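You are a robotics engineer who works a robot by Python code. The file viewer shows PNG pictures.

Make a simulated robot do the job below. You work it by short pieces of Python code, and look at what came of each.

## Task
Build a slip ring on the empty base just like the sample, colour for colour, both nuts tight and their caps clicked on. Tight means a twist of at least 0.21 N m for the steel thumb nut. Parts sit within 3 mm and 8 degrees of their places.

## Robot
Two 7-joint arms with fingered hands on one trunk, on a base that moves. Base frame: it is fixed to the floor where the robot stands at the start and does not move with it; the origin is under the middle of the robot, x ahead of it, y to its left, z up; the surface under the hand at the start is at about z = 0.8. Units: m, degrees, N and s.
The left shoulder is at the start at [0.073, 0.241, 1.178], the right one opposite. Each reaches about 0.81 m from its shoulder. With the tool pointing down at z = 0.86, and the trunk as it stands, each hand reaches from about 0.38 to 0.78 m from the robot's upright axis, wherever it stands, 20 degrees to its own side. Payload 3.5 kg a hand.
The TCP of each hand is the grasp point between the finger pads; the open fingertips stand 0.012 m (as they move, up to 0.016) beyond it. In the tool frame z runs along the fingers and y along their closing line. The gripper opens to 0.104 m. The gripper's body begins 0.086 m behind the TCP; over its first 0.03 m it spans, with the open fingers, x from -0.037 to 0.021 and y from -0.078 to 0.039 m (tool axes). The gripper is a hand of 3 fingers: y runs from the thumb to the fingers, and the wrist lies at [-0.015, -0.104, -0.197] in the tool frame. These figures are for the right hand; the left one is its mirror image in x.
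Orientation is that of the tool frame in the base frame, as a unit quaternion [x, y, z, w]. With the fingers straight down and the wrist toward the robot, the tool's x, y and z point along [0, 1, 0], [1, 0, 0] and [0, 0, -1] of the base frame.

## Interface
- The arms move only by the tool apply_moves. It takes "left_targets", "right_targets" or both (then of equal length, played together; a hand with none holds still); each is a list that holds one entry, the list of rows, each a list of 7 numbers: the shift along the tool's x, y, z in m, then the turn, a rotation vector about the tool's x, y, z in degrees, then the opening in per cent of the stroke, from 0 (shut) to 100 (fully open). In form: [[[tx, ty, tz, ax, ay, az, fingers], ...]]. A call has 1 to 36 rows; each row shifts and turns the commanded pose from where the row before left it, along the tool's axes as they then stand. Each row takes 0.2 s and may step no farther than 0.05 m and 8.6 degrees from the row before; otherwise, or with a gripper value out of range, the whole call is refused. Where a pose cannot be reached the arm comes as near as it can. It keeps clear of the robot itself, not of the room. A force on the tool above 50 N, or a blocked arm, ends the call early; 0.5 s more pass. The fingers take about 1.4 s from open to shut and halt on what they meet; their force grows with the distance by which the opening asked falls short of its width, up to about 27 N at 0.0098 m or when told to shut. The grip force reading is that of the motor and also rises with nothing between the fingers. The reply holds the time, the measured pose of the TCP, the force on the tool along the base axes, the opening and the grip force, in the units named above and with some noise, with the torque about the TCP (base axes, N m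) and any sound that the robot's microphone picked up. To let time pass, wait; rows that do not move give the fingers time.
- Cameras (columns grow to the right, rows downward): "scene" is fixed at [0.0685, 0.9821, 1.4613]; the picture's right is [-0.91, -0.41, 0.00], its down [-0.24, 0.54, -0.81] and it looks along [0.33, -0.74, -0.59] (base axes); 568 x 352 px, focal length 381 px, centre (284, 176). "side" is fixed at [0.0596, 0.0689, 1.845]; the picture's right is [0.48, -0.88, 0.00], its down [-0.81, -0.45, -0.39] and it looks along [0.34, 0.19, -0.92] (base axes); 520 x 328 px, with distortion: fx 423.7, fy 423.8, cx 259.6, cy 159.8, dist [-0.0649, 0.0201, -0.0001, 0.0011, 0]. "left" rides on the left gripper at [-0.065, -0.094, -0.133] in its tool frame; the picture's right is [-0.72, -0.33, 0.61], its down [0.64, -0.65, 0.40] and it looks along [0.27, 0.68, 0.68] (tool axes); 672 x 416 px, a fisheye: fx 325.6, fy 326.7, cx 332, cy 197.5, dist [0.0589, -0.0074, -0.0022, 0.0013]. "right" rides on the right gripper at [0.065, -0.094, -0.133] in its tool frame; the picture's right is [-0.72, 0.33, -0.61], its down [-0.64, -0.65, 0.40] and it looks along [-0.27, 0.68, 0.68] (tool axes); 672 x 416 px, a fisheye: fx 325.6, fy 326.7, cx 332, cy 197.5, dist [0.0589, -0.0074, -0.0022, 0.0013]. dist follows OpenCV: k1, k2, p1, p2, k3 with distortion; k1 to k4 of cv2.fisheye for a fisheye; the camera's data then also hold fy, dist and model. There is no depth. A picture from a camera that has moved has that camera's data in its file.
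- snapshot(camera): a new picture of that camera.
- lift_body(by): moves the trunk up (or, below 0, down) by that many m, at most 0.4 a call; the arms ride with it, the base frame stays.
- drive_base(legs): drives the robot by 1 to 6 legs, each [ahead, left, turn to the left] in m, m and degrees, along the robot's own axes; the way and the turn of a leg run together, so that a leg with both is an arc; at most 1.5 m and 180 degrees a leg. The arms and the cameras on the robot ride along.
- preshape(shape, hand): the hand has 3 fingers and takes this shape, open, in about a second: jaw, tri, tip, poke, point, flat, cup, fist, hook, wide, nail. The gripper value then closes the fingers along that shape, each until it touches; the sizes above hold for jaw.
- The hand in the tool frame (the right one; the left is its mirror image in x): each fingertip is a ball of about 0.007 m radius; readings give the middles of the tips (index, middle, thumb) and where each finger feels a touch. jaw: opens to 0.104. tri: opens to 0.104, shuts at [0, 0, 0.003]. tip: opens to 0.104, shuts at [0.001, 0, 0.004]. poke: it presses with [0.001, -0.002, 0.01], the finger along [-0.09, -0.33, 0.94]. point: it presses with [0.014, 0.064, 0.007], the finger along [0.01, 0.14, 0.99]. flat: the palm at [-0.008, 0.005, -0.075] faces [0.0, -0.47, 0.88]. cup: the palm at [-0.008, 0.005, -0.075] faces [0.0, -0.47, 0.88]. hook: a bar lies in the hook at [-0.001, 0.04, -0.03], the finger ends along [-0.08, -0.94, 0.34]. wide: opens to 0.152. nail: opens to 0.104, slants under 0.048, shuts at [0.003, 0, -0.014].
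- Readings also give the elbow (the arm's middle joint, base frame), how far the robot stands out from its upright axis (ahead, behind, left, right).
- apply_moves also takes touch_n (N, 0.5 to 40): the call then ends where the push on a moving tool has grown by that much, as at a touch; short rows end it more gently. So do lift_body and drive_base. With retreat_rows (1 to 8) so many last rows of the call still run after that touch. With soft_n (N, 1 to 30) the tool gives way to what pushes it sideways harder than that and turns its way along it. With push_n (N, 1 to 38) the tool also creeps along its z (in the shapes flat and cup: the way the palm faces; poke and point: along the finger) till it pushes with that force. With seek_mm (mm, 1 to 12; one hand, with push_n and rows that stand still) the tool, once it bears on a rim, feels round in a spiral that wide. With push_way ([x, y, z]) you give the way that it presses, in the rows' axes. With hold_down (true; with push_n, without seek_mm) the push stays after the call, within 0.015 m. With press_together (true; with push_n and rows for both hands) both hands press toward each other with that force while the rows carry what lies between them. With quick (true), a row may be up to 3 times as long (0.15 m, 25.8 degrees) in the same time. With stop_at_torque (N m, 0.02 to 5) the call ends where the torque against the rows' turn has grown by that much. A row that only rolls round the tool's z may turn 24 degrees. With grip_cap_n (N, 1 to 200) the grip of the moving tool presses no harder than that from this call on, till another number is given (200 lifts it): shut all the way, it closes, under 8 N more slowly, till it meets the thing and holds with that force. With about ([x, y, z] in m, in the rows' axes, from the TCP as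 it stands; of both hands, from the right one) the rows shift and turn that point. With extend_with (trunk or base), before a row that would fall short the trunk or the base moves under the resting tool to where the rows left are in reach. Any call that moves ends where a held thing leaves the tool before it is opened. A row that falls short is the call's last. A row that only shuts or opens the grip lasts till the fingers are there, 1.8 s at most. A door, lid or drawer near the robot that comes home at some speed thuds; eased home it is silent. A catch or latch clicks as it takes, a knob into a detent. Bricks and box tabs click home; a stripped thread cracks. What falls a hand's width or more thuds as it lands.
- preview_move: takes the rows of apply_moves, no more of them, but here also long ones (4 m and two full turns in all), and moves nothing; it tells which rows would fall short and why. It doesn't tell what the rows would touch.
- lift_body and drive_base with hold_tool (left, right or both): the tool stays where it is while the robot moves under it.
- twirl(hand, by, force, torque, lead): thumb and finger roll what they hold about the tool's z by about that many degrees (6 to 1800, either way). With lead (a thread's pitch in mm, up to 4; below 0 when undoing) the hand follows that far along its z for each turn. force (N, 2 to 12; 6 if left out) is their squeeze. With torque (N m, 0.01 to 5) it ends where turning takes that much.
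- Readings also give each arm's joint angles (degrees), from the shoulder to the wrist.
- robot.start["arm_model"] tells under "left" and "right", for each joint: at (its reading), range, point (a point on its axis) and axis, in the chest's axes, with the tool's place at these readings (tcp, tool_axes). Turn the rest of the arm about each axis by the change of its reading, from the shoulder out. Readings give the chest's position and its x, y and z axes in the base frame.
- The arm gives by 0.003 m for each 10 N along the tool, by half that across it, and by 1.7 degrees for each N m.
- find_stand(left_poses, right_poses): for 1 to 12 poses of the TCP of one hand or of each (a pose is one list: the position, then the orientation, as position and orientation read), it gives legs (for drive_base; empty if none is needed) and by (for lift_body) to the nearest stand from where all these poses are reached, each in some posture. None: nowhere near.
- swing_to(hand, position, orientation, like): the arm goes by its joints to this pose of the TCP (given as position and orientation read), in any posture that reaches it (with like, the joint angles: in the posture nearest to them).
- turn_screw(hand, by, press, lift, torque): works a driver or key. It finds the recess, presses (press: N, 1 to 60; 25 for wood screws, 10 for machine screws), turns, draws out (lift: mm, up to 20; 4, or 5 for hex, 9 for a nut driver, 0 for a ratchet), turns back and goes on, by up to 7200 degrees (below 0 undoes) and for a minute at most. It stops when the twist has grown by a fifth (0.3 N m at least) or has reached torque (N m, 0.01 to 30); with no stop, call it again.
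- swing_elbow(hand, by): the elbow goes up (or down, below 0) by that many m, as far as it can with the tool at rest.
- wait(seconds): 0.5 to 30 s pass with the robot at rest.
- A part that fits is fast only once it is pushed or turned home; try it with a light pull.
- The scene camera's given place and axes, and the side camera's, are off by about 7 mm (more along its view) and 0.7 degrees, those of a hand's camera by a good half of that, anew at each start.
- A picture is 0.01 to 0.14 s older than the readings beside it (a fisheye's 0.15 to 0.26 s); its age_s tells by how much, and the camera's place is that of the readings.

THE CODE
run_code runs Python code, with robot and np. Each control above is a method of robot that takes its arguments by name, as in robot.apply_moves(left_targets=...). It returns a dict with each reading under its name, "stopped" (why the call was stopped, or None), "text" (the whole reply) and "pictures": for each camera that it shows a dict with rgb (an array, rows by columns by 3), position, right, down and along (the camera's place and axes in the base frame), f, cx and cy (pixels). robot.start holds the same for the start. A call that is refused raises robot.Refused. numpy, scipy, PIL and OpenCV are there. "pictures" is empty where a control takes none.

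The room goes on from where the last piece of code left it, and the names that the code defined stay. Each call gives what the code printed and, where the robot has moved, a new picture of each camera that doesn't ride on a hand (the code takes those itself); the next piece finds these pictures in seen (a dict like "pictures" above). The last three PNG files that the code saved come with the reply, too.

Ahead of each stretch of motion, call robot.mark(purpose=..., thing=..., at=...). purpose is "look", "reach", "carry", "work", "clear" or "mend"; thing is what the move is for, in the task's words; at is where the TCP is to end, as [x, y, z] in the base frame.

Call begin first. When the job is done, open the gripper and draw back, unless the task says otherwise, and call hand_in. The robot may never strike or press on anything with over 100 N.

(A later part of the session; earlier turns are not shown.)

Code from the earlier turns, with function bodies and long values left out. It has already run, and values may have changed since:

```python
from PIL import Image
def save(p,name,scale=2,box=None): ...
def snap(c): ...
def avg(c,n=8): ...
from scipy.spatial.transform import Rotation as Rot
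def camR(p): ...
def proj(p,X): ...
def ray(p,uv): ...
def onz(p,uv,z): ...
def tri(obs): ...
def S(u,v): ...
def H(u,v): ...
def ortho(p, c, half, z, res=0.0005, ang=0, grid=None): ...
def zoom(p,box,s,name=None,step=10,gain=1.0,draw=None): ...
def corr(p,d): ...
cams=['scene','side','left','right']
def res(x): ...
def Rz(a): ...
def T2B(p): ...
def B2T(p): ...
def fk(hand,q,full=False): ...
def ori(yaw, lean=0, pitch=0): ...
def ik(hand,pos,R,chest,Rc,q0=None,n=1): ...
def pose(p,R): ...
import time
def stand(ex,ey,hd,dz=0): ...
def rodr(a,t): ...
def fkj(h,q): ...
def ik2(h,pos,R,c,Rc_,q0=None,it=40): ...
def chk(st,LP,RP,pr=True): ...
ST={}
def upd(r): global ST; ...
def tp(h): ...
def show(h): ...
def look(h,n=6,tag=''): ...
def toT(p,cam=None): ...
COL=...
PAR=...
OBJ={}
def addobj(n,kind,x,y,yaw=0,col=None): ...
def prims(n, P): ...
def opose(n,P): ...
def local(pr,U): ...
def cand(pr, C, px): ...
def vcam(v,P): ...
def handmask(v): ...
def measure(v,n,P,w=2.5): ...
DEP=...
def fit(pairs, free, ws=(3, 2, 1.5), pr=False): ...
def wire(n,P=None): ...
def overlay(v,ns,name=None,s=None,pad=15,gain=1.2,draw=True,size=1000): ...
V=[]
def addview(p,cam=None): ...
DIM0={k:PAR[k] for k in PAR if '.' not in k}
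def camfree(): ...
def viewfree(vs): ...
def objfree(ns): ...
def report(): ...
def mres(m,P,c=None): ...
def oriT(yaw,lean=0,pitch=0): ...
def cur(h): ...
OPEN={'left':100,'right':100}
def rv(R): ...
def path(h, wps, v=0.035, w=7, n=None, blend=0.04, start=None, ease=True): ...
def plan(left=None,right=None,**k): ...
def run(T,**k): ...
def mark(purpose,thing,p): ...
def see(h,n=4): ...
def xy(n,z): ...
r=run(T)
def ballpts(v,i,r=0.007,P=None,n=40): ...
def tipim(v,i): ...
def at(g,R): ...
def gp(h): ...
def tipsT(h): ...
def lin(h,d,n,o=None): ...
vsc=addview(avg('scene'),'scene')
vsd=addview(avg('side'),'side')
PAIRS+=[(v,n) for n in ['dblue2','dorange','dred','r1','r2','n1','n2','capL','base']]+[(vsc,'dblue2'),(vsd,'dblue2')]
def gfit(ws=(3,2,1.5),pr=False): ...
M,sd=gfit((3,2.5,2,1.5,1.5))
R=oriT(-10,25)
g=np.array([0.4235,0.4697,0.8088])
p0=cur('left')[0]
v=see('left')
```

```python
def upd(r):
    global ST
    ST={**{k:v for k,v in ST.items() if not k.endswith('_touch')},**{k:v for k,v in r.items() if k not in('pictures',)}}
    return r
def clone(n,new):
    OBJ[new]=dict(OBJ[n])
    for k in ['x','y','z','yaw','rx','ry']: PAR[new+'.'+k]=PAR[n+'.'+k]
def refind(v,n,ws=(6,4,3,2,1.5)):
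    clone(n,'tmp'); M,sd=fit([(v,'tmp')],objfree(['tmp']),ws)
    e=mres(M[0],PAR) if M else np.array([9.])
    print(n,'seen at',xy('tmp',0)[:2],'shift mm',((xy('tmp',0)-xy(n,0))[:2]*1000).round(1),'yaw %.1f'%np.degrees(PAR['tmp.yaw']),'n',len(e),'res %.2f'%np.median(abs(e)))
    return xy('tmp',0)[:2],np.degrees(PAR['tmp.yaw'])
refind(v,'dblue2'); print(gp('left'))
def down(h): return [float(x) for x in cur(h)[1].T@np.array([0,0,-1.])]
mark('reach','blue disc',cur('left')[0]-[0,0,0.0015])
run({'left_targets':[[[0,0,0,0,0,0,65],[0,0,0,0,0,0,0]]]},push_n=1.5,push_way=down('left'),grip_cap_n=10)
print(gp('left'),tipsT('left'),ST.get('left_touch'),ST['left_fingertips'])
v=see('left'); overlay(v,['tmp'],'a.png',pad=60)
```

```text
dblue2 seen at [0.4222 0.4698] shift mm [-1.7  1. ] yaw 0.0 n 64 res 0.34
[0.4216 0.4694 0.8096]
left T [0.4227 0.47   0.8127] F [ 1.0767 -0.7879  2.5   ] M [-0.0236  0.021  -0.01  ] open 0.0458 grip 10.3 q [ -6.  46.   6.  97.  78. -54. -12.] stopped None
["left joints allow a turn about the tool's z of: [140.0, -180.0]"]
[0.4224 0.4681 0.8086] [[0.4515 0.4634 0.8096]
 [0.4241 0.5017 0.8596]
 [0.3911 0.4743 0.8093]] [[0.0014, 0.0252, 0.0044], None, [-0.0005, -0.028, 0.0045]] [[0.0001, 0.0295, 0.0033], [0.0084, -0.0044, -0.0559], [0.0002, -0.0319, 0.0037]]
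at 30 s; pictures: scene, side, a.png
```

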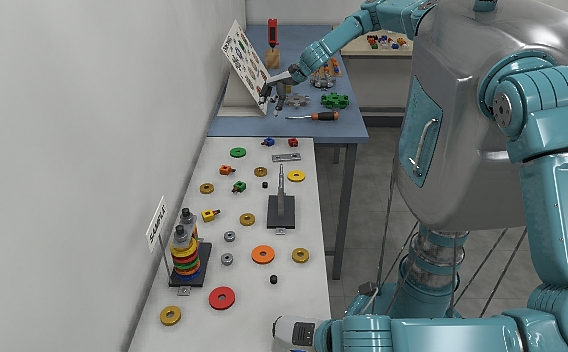

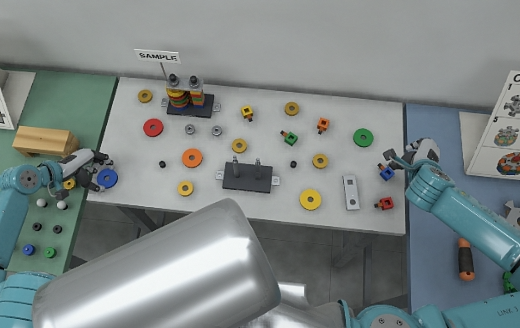

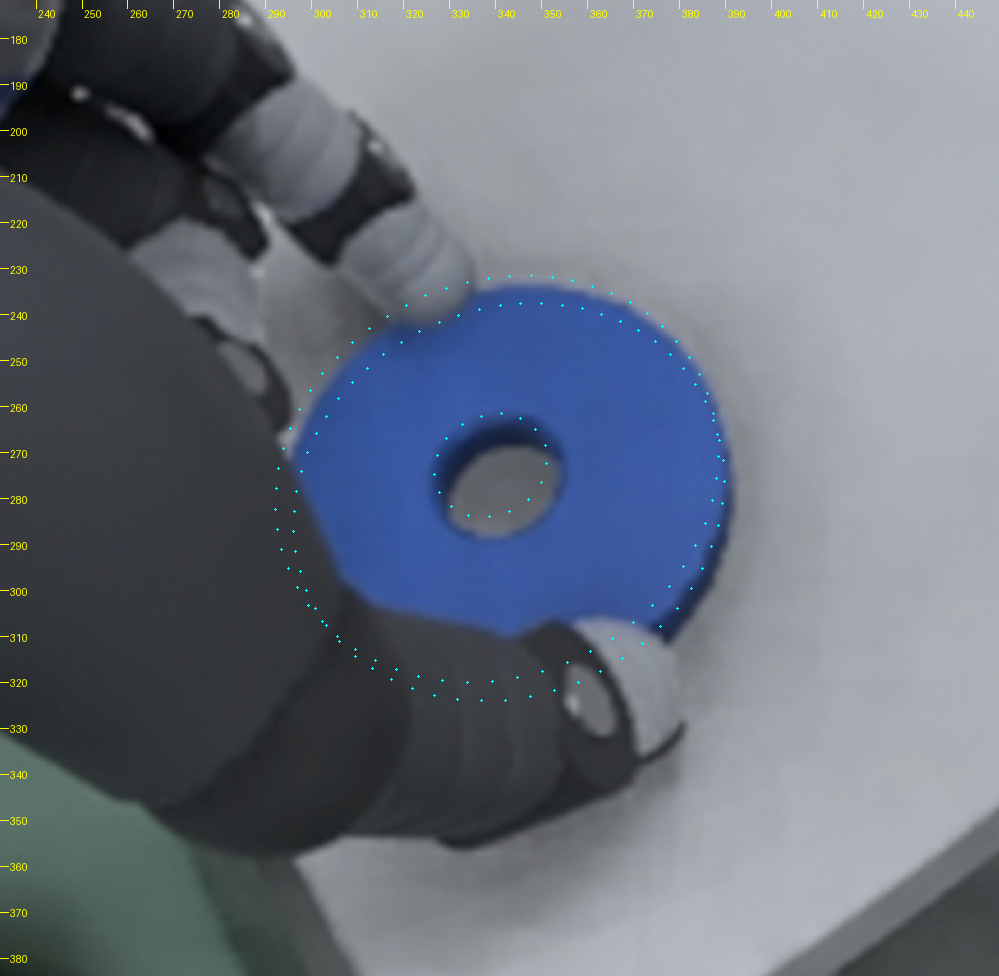

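```python
HELD={}
def set_from(n,t,R):
    e=Rot.from_matrix(R).as_euler('XYZ')
    for k,val in zip(['x','y','z','rx','ry','yaw'],[t[0],t[1],t[2]-PAR['tz'],*e]): PAR[n+'.'+k]=float(val)
def grab(h,v,n):
    refind(v,n); t,R=opose('tmp',PAR); p,Rh=v['tcpT'],v['RT']; clone('tmp','h'+h)
    HELD[h]=(Rh.T@(t-p),Rh.T@R); print('in hand',HELD[h][0])
def heldpose(h): p,Rh=cur(h); return p+Rh@HELD[h][0],Rh@HELD[h][1]
def post(k): t,R=opose('base',PAR); return (t+R@np.array([0,PAR['sp']*(1 if k=='R' else -1),0]))[:2]
def tcp_for(h,t,Rh): return np.array(t,float)-Rh@HELD[h][0]
grab('left',v,'dblue2')
R=oriT(-20,25); p0=cur('left')[0]; tgt=tcp_for('left',[*post('R'),0.946],R)
mark('carry','blue disc',tgt)
run(plan(left=[(p0+[0,0,0.06],None,0),(tgt+[0,0.07,0.015],R,0),(tgt,R,0)],v=0.03))
print(ST.get('left_touch'),ST['left_fingertips'])
v=see('left'); set_from('hleft',*heldpose('left')); overlay(v,['hleft','base'],'a.png',pad=20)
vsc=addview(avg('scene',4),'scene'); overlay(vsc,['hleft','base'],'b.png',pad=20)
```

```text
dblue2 seen at [0.4205 0.4698] shift mm [-3.4  1.1] yaw 0.0 n 55 res 0.43
in hand [ 0.0045 -0.0022  0.0109]
left T [0.4642 0.1305 0.9542] F [ 0.6959 -0.4071 -1.    ] M [-0.0079 -0.0184 -0.01  ] open 0.0354 grip 9.5 q [ 35.  20. -37. 118.  37. -81.  41.] stopped None
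["left joints allow a turn about the tool's z of: [200.0, -50.0]"]
[[0.0044, 0.0244, 0.0111], None, [0.0054, -0.029, 0.0112]] [[0.0001, 0.0235, 0.0037], [0.0093, -0.0027, -0.0589], [-0.0002, -0.0259, 0.0033]]
at 34 s; pictures: scene, side, a.png, b.png
```

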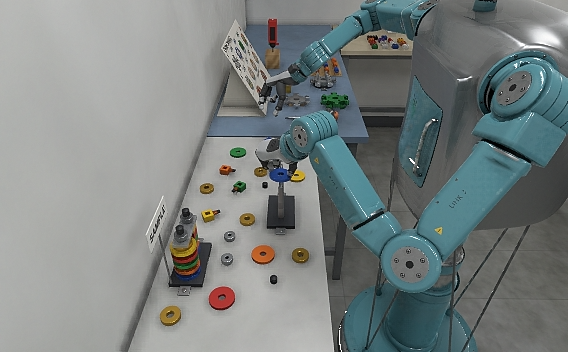

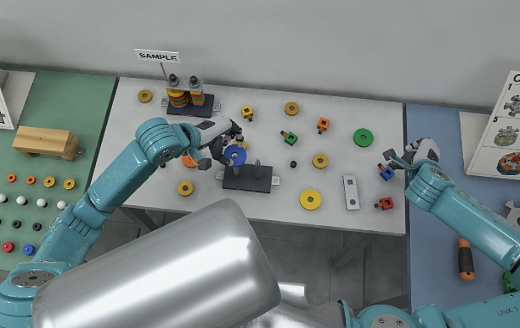

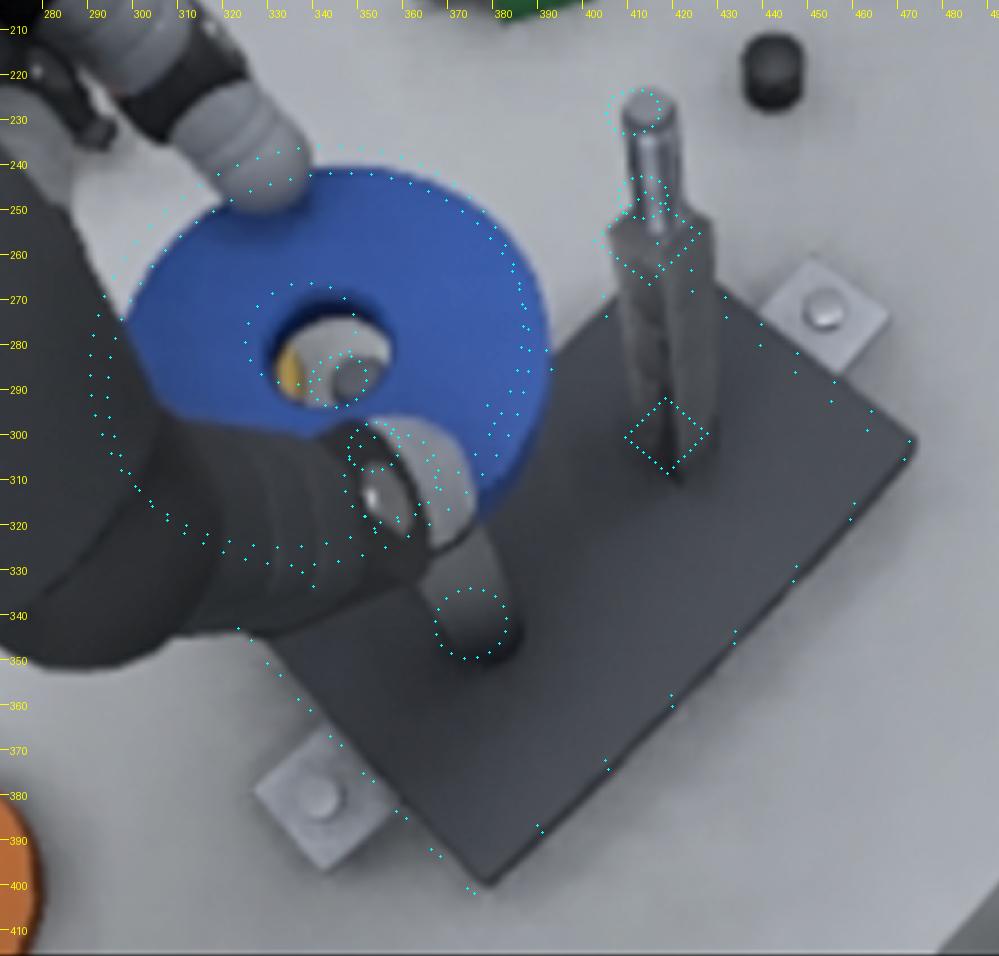

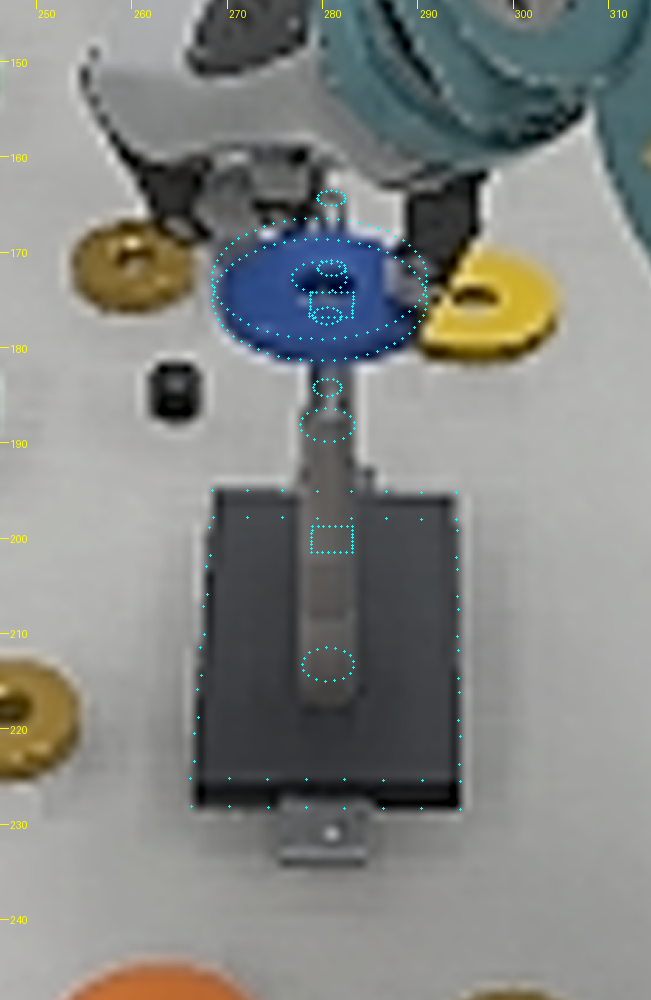

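```python
vsd=addview(avg('side',4),'side')
v['skip']={'base':(1,3)}
PAIRS+=[(v,n) for n in ['base','capR','r4','bg','dyellow','plate','r2','dgreen','bo']]
M,sd=gfit((3,2.5,2,1.5)); report(); print(sd['base.x'],sd['base.y'])
def inhand(h,v,others=(),sz=0.003,st=0.1,ws=(7,5,4,3,2,1.5),fyaw=None):
    n='h'+h; t0,R0=heldpose(h); set_from(n,t0,R0)
    free={n+'.x':(PAR[n+'.x'],0.004),n+'.y':(PAR[n+'.y'],0.004),n+'.z':(PAR[n+'.z'],sz),n+'.rx':(PAR[n+'.rx'],st),n+'.ry':(PAR[n+'.ry'],st)}
    if OBJ[n]['kind'] in('block','plate'): free[n+'.yaw']=(PAR[n+'.yaw'],0.1)
    M,sd=fit([(v,n)]+[(o,n) for o in others],free,ws); t,R=opose(n,PAR)
    print('held',t,'tilt/yaw',np.degrees([PAR[n+'.rx'],PAR[n+'.ry'],PAR[n+'.yaw']]).round(1),'sd',[round(float(s)*1000,1) for s in sd.values()],[(len(m['i']),round(float(np.median(abs(mres(m,PAR)))),2)) for m in M])
    p,Rh=cur(h); HELD[h]=(Rh.T@(t-p),Rh.T@R); return t,R
t,Rr=inhand('left',v,[vsc,vsd]); print(post('R'),HELD['left'][0])
overlay(v,['hleft','base'],'a.png',pad=20); overlay(vsc,['hleft'],'b.png',pad=20); overlay(vsd,['hleft'],'c.png',pad=20)
```

```text
{'tz': (800.9, np.float64(0.5)), 'dR': (26.9, np.float64(0.1)), 'dH': (6.5, np.float64(0.2)), 'dr': (6.8, np.float64(0.1)), 'rR': (19.9, np.float64(0.1)), 'rH': (8.5, np.float64(0.2)), 'rr': (7.1, np.float64(0.1)), 'bW': (12.8, np.float64(0.1)), 'bH': (17.3, np.float64(0.2)), 'bh': (5.4, np.float64(0.2)), 'bL': (32.8, np.float64(0.2)), 'bw': (4.0, 0), 'baseW': (35.8, np.float64(0.1)), 'baseL': (62.0, np.float64(0.1)), 'baseH': (10.0, np.float64(0.3)), 'pr': (7.1, np.float64(0.1)), 'ps': (5.8, np.float64(0.0)), 'sr': (3.7, np.float64(0.1)), 'sp': (27.1, np.float64(0.1)), 'pH': (95.0, np.float64(2.0)), 'sH': (125.8, np.float64(0.4)), 'nR': (13.6, np.float64(0.1)), 'nH': (12.4, np.float64(0.3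)), 'nr': (3.8, np.float64(0.2)), 'cR': (7.7, np.float64(0.1)), 'cH': (11.8, np.float64(0.4)), 'plW': (15.6, np.float64(0.2)), 'plL': (45.6, np.float64(0.2)), 'plH': (8.1, np.float64(0.4)), 'plr': (7.3, np.float64(0.4)), 'pls': (6.7, np.float64(0.3)), 'bev': (-0.2, np.float64(0.2))}
scene [-0.2 -1.8 -5.6] [-1.08 -0.64 -0.29] -0.19
side [5.2 2.2 1.4] [ 0.05 -0.15 -0.03] -0.14
left [ 2.  -3.1  1.9] [-0.03  0.18 -0.16] -0.22
right [5.3 1.1 6.4] [-0.16 -0.09  0.09] -0.21
dblue 462.2 397.6 0.0; dorange 501.1 255.9 0.0; dgreen 606.8 -198.5 0.0; dred 580.4 377.9 0.0; dyellow 416.4 -64.0 0.0; r1 413.6 259.1 0.0; r2 547.9 134.8 0.0; r3 675.9 2.2 0.0; r4 525.4 -84.0 0.0; n1 582.9 274.6 0.0; n2 585.6 200.7 0.0; r5 676.2 420.8 0.0; bb 504.9 -260.3 -45.8; bo 634.4 -87.0 74.0; bg 580.6 -2.2 -30.3; br 423.3 -258.1 18.9; by 651.6 125.8 115.6; plate 446.1 -167.1 98.3; capL 473.8 331.1 0.0; capR 508.4 -13.7 0.0; base 460.0 102.4 -0.5; dblue2 424.4 469.4 0.0; tmp 420.5 469.8 0.0; hleft 462.0 130.8 -9.4
0.0009003582373719551 0.000725932633310643
held [0.4607 0.1312 0.9404] tilt/yaw [ 3.1 -2.3 -9.4] sd [0.3, 0.2, 0.5, 16.3, 19.1] [(55, 0.32), (39, 0.18), (33, 0.75)]
[0.4603 0.1295] [ 0.0054 -0.0036  0.0127]
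at 34 s; pictures: a.png, b.png, c.png
```

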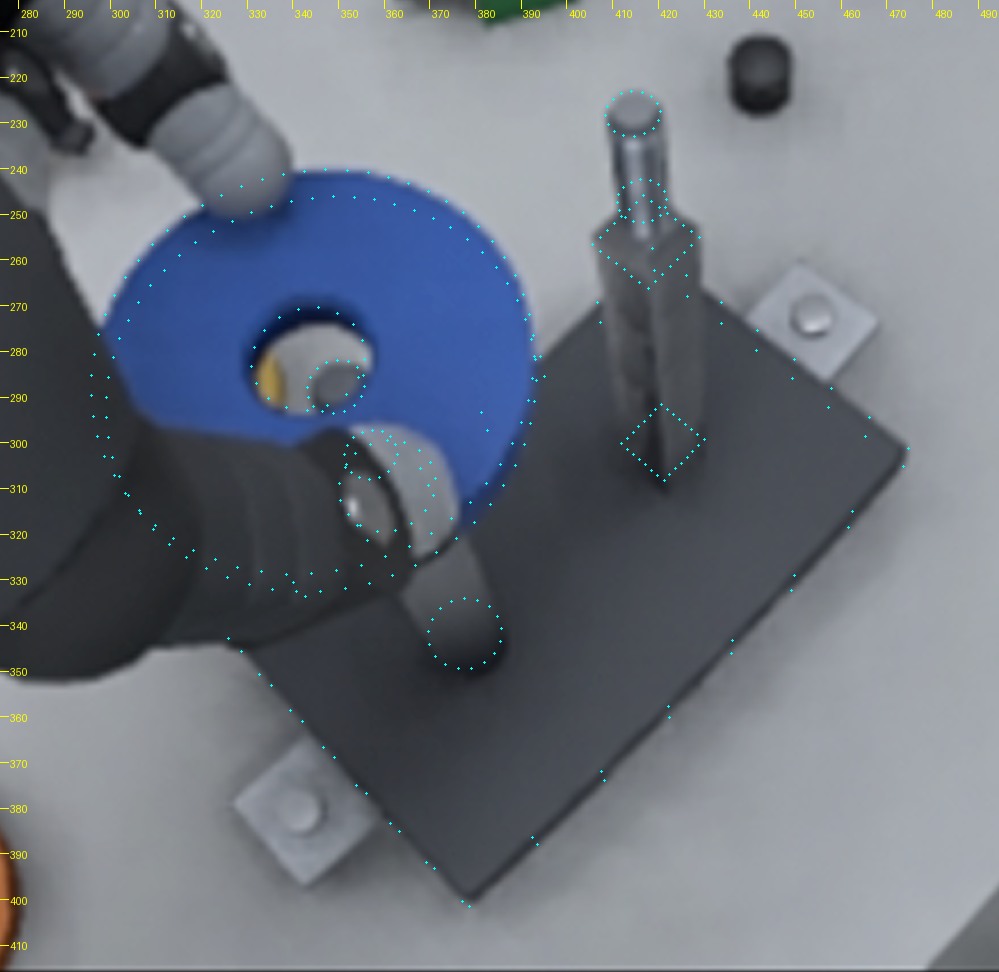

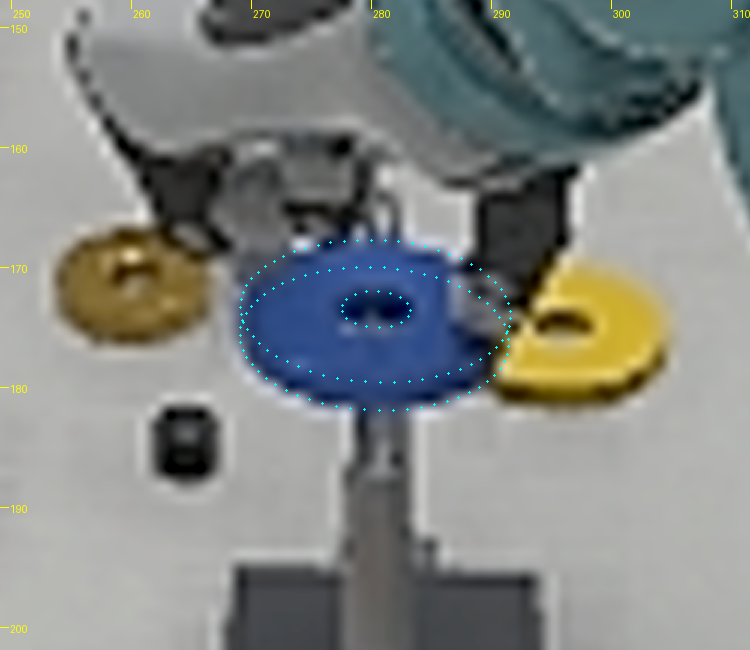

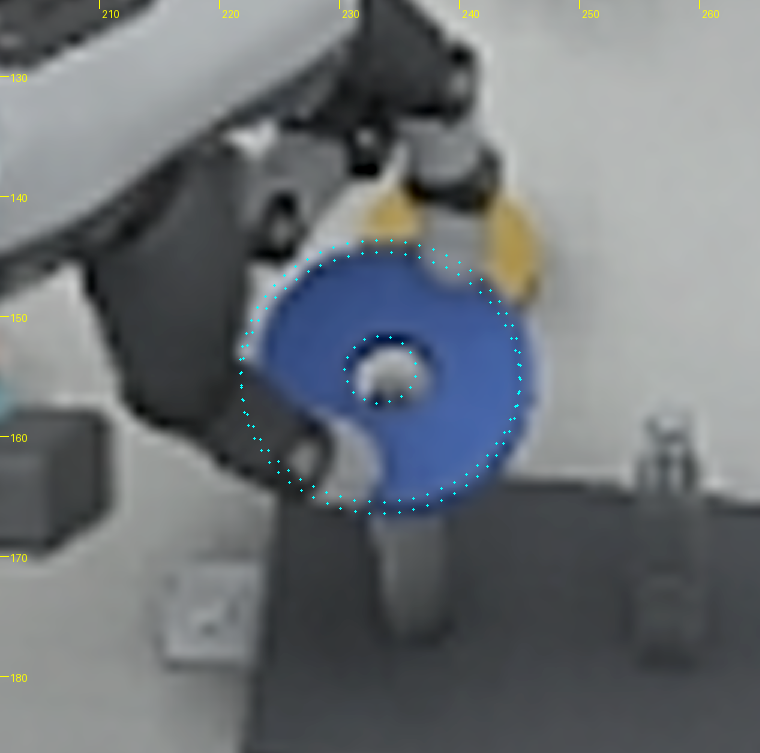

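```python
mark('carry','blue disc',cur('left')[0]+[0,0,-0.129])
rows=lin('left',[-0.0003,-0.0008,-0.004],1)+lin('left',[0,0,-0.056],12)
run({'left_targets':[rows]},touch_n=3)
print(ST.get('left_touch'),ST['left_fingertips'])
v=see('left'); inhand('left',v,sz=0.001); overlay(v,['hleft','base'],'a.png',pad=40)
```

```text
left T [0.4632 0.131  0.8968] F [-0.0394 -0.0919  0.2   ] M [-0.0236  0.021  -0.01  ] open 0.0339 grip 4.9 q [ 29.  21. -39. 113.  34. -72.  37.] stopped None
["left joints allow a turn about the tool's z of: [190.0, -60.0]"]
[[0.0049, 0.0239, 0.0116], None, [0.0044, -0.0284, 0.0114]] [[0.0002, 0.0222, 0.0047], [0.0093, -0.003, -0.0574], [0.0, -0.027, 0.0035]]
held [0.4585 0.1323 0.8828] tilt/yaw [ 0.2 -0.6 -9.4] sd [0.5, 0.3, 0.9, 21.1, 22.3] [(41, 0.28)]
at 37 s; pictures: scene, side, a.png
```

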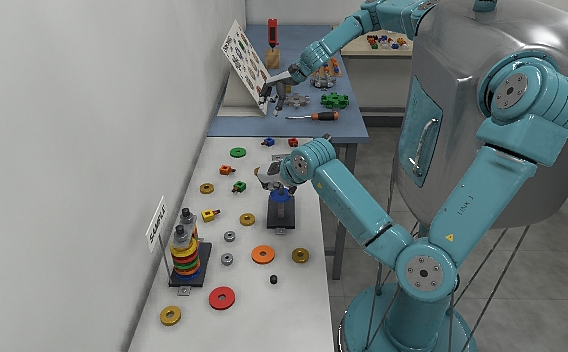

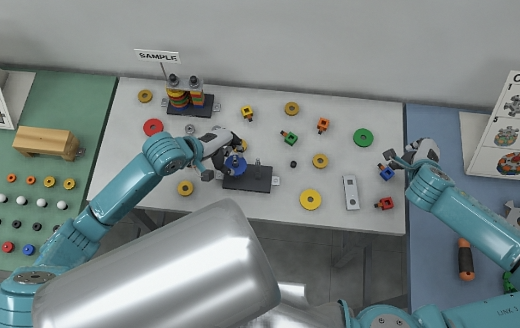

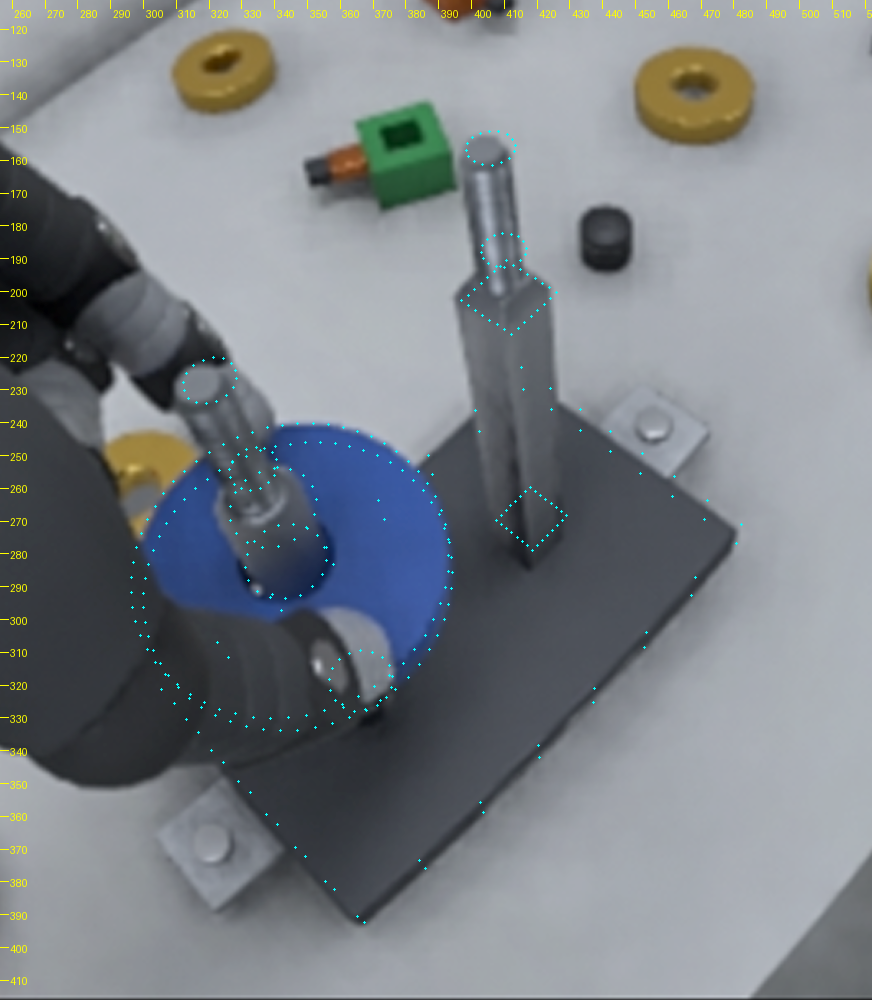

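```python
rows=lin('left',[0,0,-0.064],13)+lin('left',[0,0,-0.012],8)
run({'left_targets':[rows]},touch_n=2.5)
print(ST.get('left_touch'),ST['left_fingertips'],heldpose('left')[0])
v=see('left'); inhand('left',v,sz=0.001); overlay(v,['hleft','base'],'a.png',pad=40)
```

```text
left T [0.4632 0.1297 0.8302] F [ 0.0919 -0.801  -0.4   ] M [ 0.0013 -0.0223  0.04  ] open 0.0375 grip 5.8 q [ 25.  20. -41. 104.  32. -60.  32.] stopped stopped in row 16 (left hand): the force on the tool changed by as much as was asked; the commanded pose now lies on the row's line, as far along as the tool got
["left joints allow a turn about the tool's z of: [140.0, -80.0]", "stopped in row 16 (left hand): the force on the tool changed by as much as was asked; the commanded pose now lies on the row's line, as far along as the tool got"]
[[0.0056, 0.0242, 0.0099], None, [0.0044, -0.0283, 0.0114]] [[-0.0001, 0.0228, 0.0029], [0.0093, -0.0024, -0.0567], [0.0004, -0.0266, 0.0017]] [0.4584 0.131  0.8162]
held [0.459  0.131  0.8164] tilt/yaw [-1.  -0.  -9.4] sd [0.5, 0.3, 0.9, 27.5, 28.4] [(36, 0.41)]
at 41 s; pictures: scene, side, a.png
```

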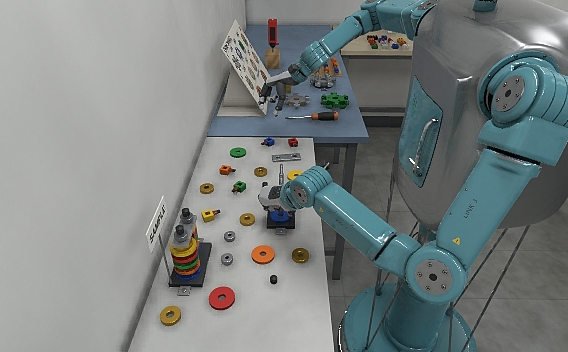

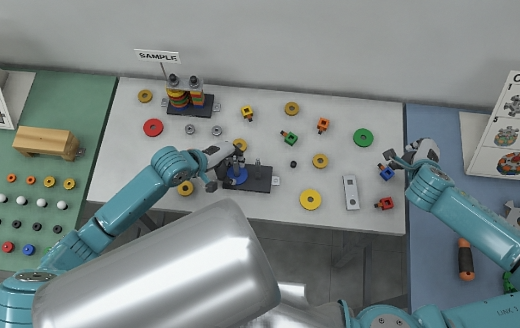

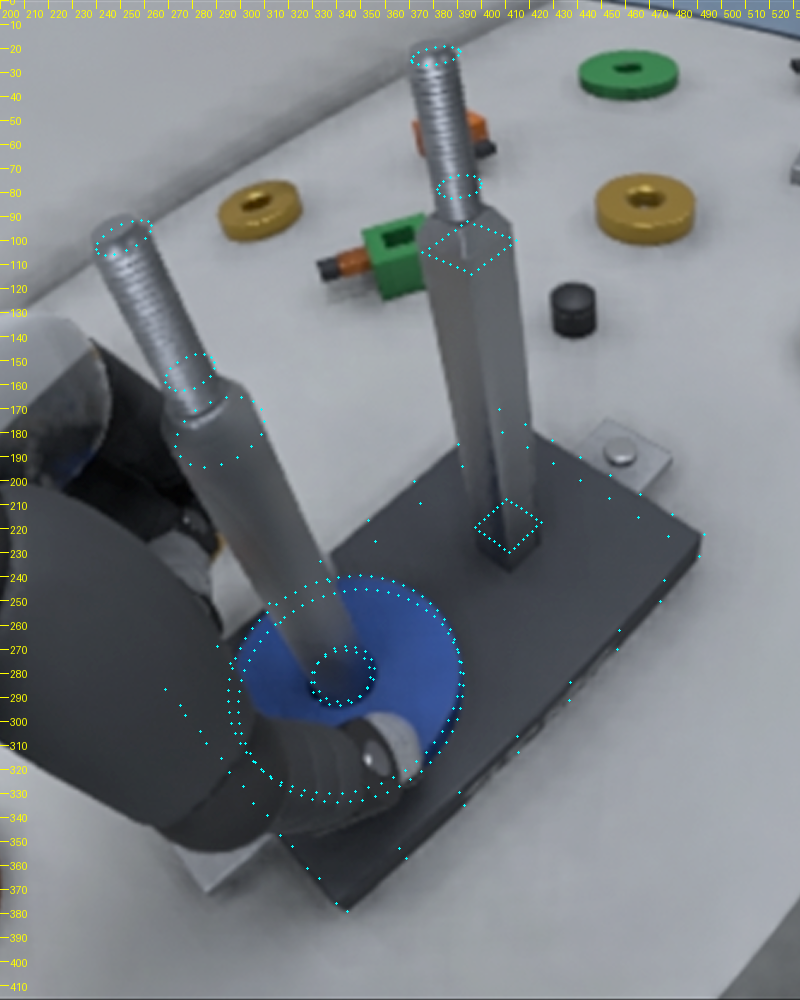

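```python
run({'left_targets':[lin('left',[0,0,-0.0075],6)]},touch_n=3)
print(heldpose('left')[0],ST.get('left_touch'))
v=see('left'); inhand('left',v,sz=0.002); overlay(v,['hleft','base'],'a.png',pad=40)
```

```text
left T [0.4633 0.1299 0.8301] F [-0.604   1.1293  0.9   ] M [0.0473 0.0341 0.01  ] open 0.0364 grip 9.2 q [ 25.  20. -41. 104.  32. -60.  32.] stopped stopped in row 4 (left hand): the force on the tool changed by as much as was asked; the commanded pose now lies on the row's line, as far along as the tool got
["left joints allow a turn about the tool's z of: [140.0, -80.0]", "stopped in row 4 (left hand): the force on the tool changed by as much as was asked; the commanded pose now lies on the row's line, as far along as the tool got"]
[0.4592 0.1311 0.8163] [[0.005, 0.0234, 0.0106], None, [0.0054, -0.0274, 0.0111]]
held [0.4585 0.131  0.8167] tilt/yaw [-1.9  0.2 -9.3] sd [0.8, 0.4, 1.4, 23.6, 31.3] [(35, 0.3)]
at 42 s; pictures: scene, side, a.png
```

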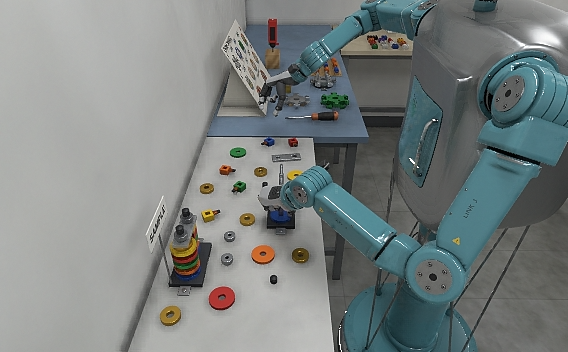

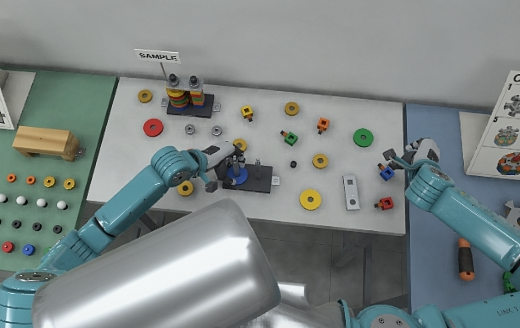

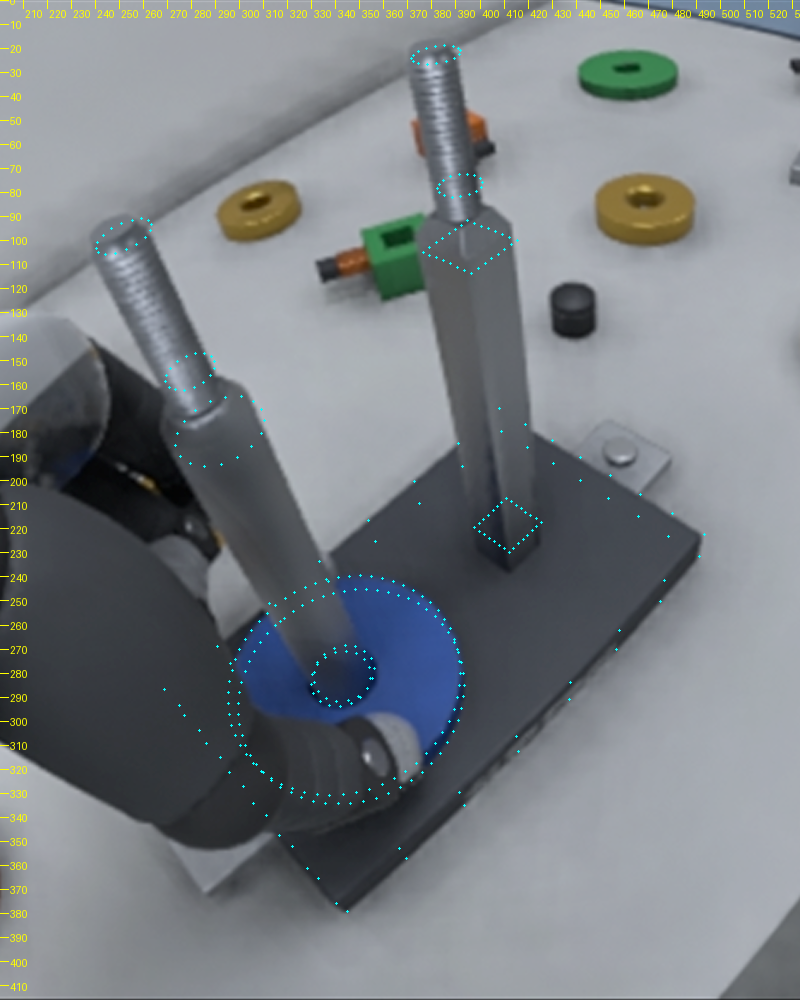

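```python
GZ=0.8090
def leave(h,o,n=1):
    OPEN[h]=o; return [[0,0,0,0,0,0,o]]*n
def addrows(T,h,pre):
    T[h+'_targets'][0]=pre+T[h+'_targets'][0]; return T
p0,R0=cur('left'); R=oriT(-25,25); tg=at(xy('r1',GZ+0.014),R)
mark('clear','blue disc',p0+[0,0.02,0.03])
run({'left_targets':[leave('left',62)]})
mark('reach','brass ring',tg)
run(plan(left=[(p0+[0,0.012,0.03],None,60),(tg+[0,-0.01,0.035],R,54),(tg,R,52)],v=0.028,blend=0.025))
v=see('left'); refind(v,'r1'); print(gp('left'))
zoom(v,(250,0,672,416),2.8,'a.png',draw=[proj(vcam(v,PAR),wire(n)) for n in ['base','r1','dorange']])
```

```text
left T [0.4633 0.1298 0.8298] F [ 0.3283 -0.2495 -0.1   ] M [-0.0328  0.0249  0.02  ] open 0.0633 grip 0.0 q [ 25.  20. -41. 104.  32. -60.  32.] stopped None
["left joints allow a turn about the tool's z of: [140.0, -80.0]"]
left T [0.4155 0.2619 0.8244] F [-0.5646  0.4596 -0.5   ] M [-0.0394 -0.0158  0.03  ] open 0.0546 grip 0.1 q [ 13.  44. -31. 113.  55. -51.  16.] stopped None
["left joints allow a turn about the tool's z of: [180.0, -80.0]"]
r1 seen at [0.4121 0.26  ] shift mm [-1.6  0.9] yaw 0.0 n 64 res 0.38
[0.4147 0.2602 0.8203]
at 45 s; pictures: scene, side, a.png
```

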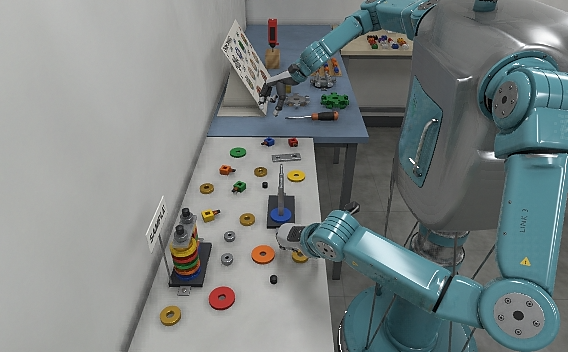

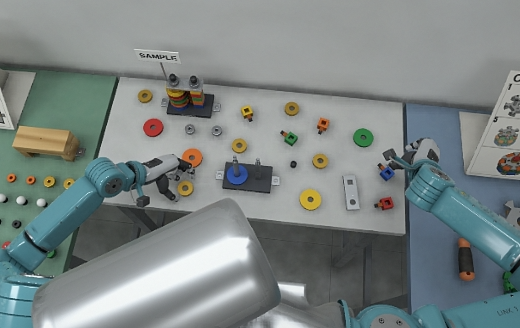

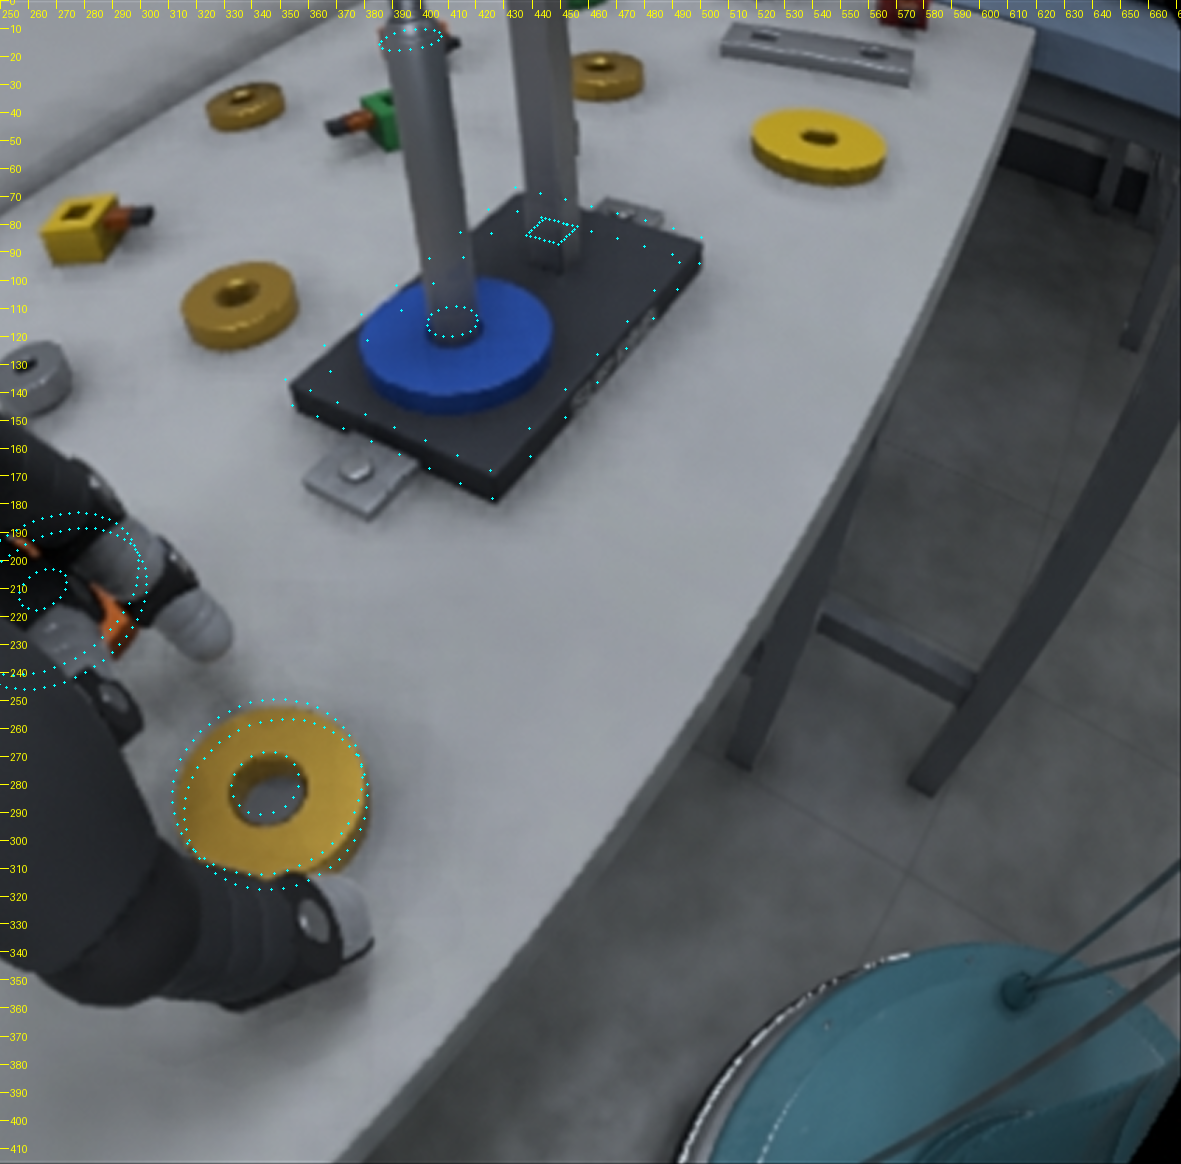

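```python
def mres(m,P,c=None):
    c=c or vcam(m['v'],P); t,R=opose(m['n'],P); PR=prims(m['n'],P); X=np.zeros((len(m['i']),3)); bv=np.zeros(len(X))
    for i in set(m['i']):
        pr=list(PR[i]); k=m['i']==i
        if pr[7]=='out' and i==0:
            b=P['bev']; pr[3]-=b; pr[4]-=b; pr[5]+=b+(P['zb'] if pr[8] in COL else P['zb2']); pr[6]-=b; bv[k]=b
        X[k]=local(pr,m['U'][k])
    cam=m['v']['cam']
    eb=np.array([P.get(cam+('.ebh' if PR[i][7]=='hole' else '.eb'),0) if PR[i][8] in COL else P.get(cam+'.ebg',0) for i in range(len(PR))])[m['i']]
    X=t+X@R.T
    return ((proj(c,X)-m['uv'])*m['nn']).sum(1)+eb+bv*c['f']*1.04/np.linalg.norm(X-c['position'],axis=1)
for k in ['zb','zb2']: PAR[k]=DIM0[k]=0.001
for k in DEP: DEP[k]+=' zb zb2'
DIM0['baseH']=0.011
_cf=camfree
def camfree():
    f=_cf()
    for c in cams: f[c+'.ebh']=(0,0.5); f[c+'.eb']=(0,0.4); f[c+'.ebg']=(0,0.4)
    return f
def viewfree(vs):
    return {'v%d.%d'%(v['id'],j):(0,0.0005 if j<3 else 0.0015) for v in vs if v['cam'] in('left','right') for j in range(6)}
print([(w['id'],w['cam'],w.get('tcpT',np.zeros(3)).round(3).tolist()) for w in V[10:]])
```

```text
[(10, 'side', [0.0, 0.0, 0.0]), (11, 'left', [0.46, 0.401, 0.812]), (12, 'scene', [0.0, 0.0, 0.0]), (13, 'side', [0.0, 0.0, 0.0]), (14, 'left', [0.422, 0.471, 0.814]), (15, 'left', [0.423, 0.47, 0.813]), (16, 'left', [0.464, 0.13, 0.954]), (17, 'scene', [0.0, 0.0, 0.0]), (18, 'side', [0.0, 0.0, 0.0]), (19, 'left', [0.463, 0.131, 0.897]), (20, 'left', [0.463, 0.13, 0.83]), (21, 'left', [0.463, 0.13, 0.83]), (22, 'left', [0.415, 0.262, 0.824])]
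at 45 s; pictures: none, as the robot has not moved
```

```python
V[19]['skip']={'base':(1,)}; V[20]['skip']={'base':(1,)}
PAIRS+=[(V[14],n) for n in ['dblue2','dred','dorange','r1','capL','n1','n2','r2','base']]+[(V[19],n) for n in ['base','r3','r4','bg','capR','dyellow']]+[(V[20],n) for n in ['base','r3','r4','capR','dgreen','dyellow']]+[(V[22],n) for n in ['r1','r2','r3','by','dyellow','base','plate']]
t=time.time(); M,sd=gfit((4,3,2.5,2,1.5)); report(); print(sd['base.x'],sd['base.y'],time.time()-t)
for w in V:
    if 'v%d.0'%w['id'] in PAR: print(w['id'],np.array([PAR['v%d.%d'%(w['id'],j)]*1000 for j in range(6)]).round(2))
print({k:round(x,2) for k,x in PAR.items() if '.eb' in k})
overlay(V[22],['r1','base'],'a.png'); overlay(V[20],['base'],'b.png')
Image.fromarray(np.vstack([np.hstack([tipim(v_,i) for v_ in vs for i in (0,2)]) for vs in [(V[14],V[22]),(V[8],V[9])]])).save('c.png')
```

```text
{'tz': (800.5, np.float64(0.5)), 'dR': (26.9, np.float64(0.1)), 'dH': (7.6, np.float64(0.3)), 'dr': (7.6, np.float64(0.1)), 'rR': (19.8, np.float64(0.1)), 'rH': (9.7, np.float64(0.3)), 'rr': (8.0, np.float64(0.1)), 'bW': (12.8, np.float64(0.1)), 'bH': (18.3, np.float64(0.3)), 'bh': (6.5, np.float64(0.2)), 'bL': (32.8, np.float64(0.2)), 'bw': (4.0, 0), 'baseW': (35.6, np.float64(0.1)), 'baseL': (61.8, np.float64(0.1)), 'baseH': (11.3, np.float64(0.3)), 'pr': (7.0, np.float64(0.1)), 'ps': (5.8, np.float64(0.0)), 'sr': (3.8, np.float64(0.0)), 'sp': (27.0, np.float64(0.1)), 'pH': (95.0, np.float64(2.0)), 'sH': (125.2, np.float64(0.3)), 'nR': (13.4, np.float64(0.1)), 'nH': (13.6, np.float64(0.3)), 'nr': (3.7, np.float64(0.2)), 'cR': (7.7, np.float64(0.1)), 'cH': (12.8, np.float64(0.4)), 'plW': (16.1, np.float64(0.2)), 'plL': (45.6, np.float64(0.2)), 'plH': (8.6, np.float64(0.4)),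 'plr': (6.9, np.float64(0.4)), 'pls': (6.6, np.float64(0.3)), 'bev': (-0.8, np.float64(0.1)), 'zb': (1.3, np.float64(0.3)), 'zb2': (1.5, np.float64(0.3))}
scene [ 1.1 -2.6 -5.5] [-1.05 -0.61 -0.29] -0.3
side [4.5 1.9 1.1] [ 0.07 -0.16 -0.02] -0.21
left [ 2.2 -3.6  1. ] [-0.02  0.2  -0.16] -0.31
right [5.2 1.2 5.5] [-0.17 -0.08  0.11] -0.27
dblue 461.4 397.7 0.0; dorange 500.3 256.1 0.0; dgreen 606.0 -197.8 0.0; dred 579.5 378.0 0.0; dyellow 415.9 -63.5 0.0; r1 413.0 259.4 0.0; r2 547.3 135.1 0.0; r3 675.2 2.7 0.0; r4 524.7 -83.6 0.0; n1 582.1 274.8 0.0; n2 584.8 201.0 0.0; r5 675.4 420.9 0.0; bb 504.5 -259.8 -46.3; bo 633.7 -86.4 74.3; bg 579.9 -1.7 -31.1; br 422.8 -257.7 18.6; by 650.9 126.1 116.3; plate 445.5 -166.3 98.1; capL 473.1 331.3 0.0; capR 507.8 -13.1 0.0; base 459.4 102.9 -0.4; dblue2 423.5 469.5 0.0; tmp 412.1 260.0 0.0; hleft 458.5 131.0 -9.3
0.000931466177578107 0.0007640025275531612 29.151567935943604
2 [ 0.52  0.27  0.25  0.35 -0.32 -0.85]
3 [ 0.02  0.08  0.18  0.69 -0.46 -0.95]
4 [-0.12  0.36  0.21  0.83  0.71 -0.78]
5 [ 0.08 -0.25 -0.4   0.08  0.1  -1.11]
8 [-0.22  0.26 -0.8  -0.36 -0.77  1.32]
9 [ 0.08  0.21  0.39 -1.07  0.24  2.24]
11 [ 0.37  0.24  0.67  1.11 -0.18  0.23]
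14 [ 0.14 -0.97 -0.44 -0.05  0.67 -0.11]
16 [-1.16  0.44 -0.5  -0.68  0.47 -0.85]
19 [ 0.83 -0.35  0.63  0.12 -0.36  0.87]
20 [ 0.42  0.22  0.09  0.73  0.43 -0.86]
22 [-0.71 -0.58 -0.09 -2.09 -0.32  0.74]
{'scene.eb': -0.3, 'side.eb': -0.21, 'left.eb': -0.31, 'right.eb': -0.27, 'scene.ebh': 0.31, 'scene.ebg': 0.06, 'side.ebh': 0.36, 'side.ebg': 0.0, 'left.ebh': 0.31, 'left.ebg': -0.05, 'right.ebh': 0.44, 'right.ebg': 0.04}
at 45 s; pictures: a.png, b.png, c.png
```

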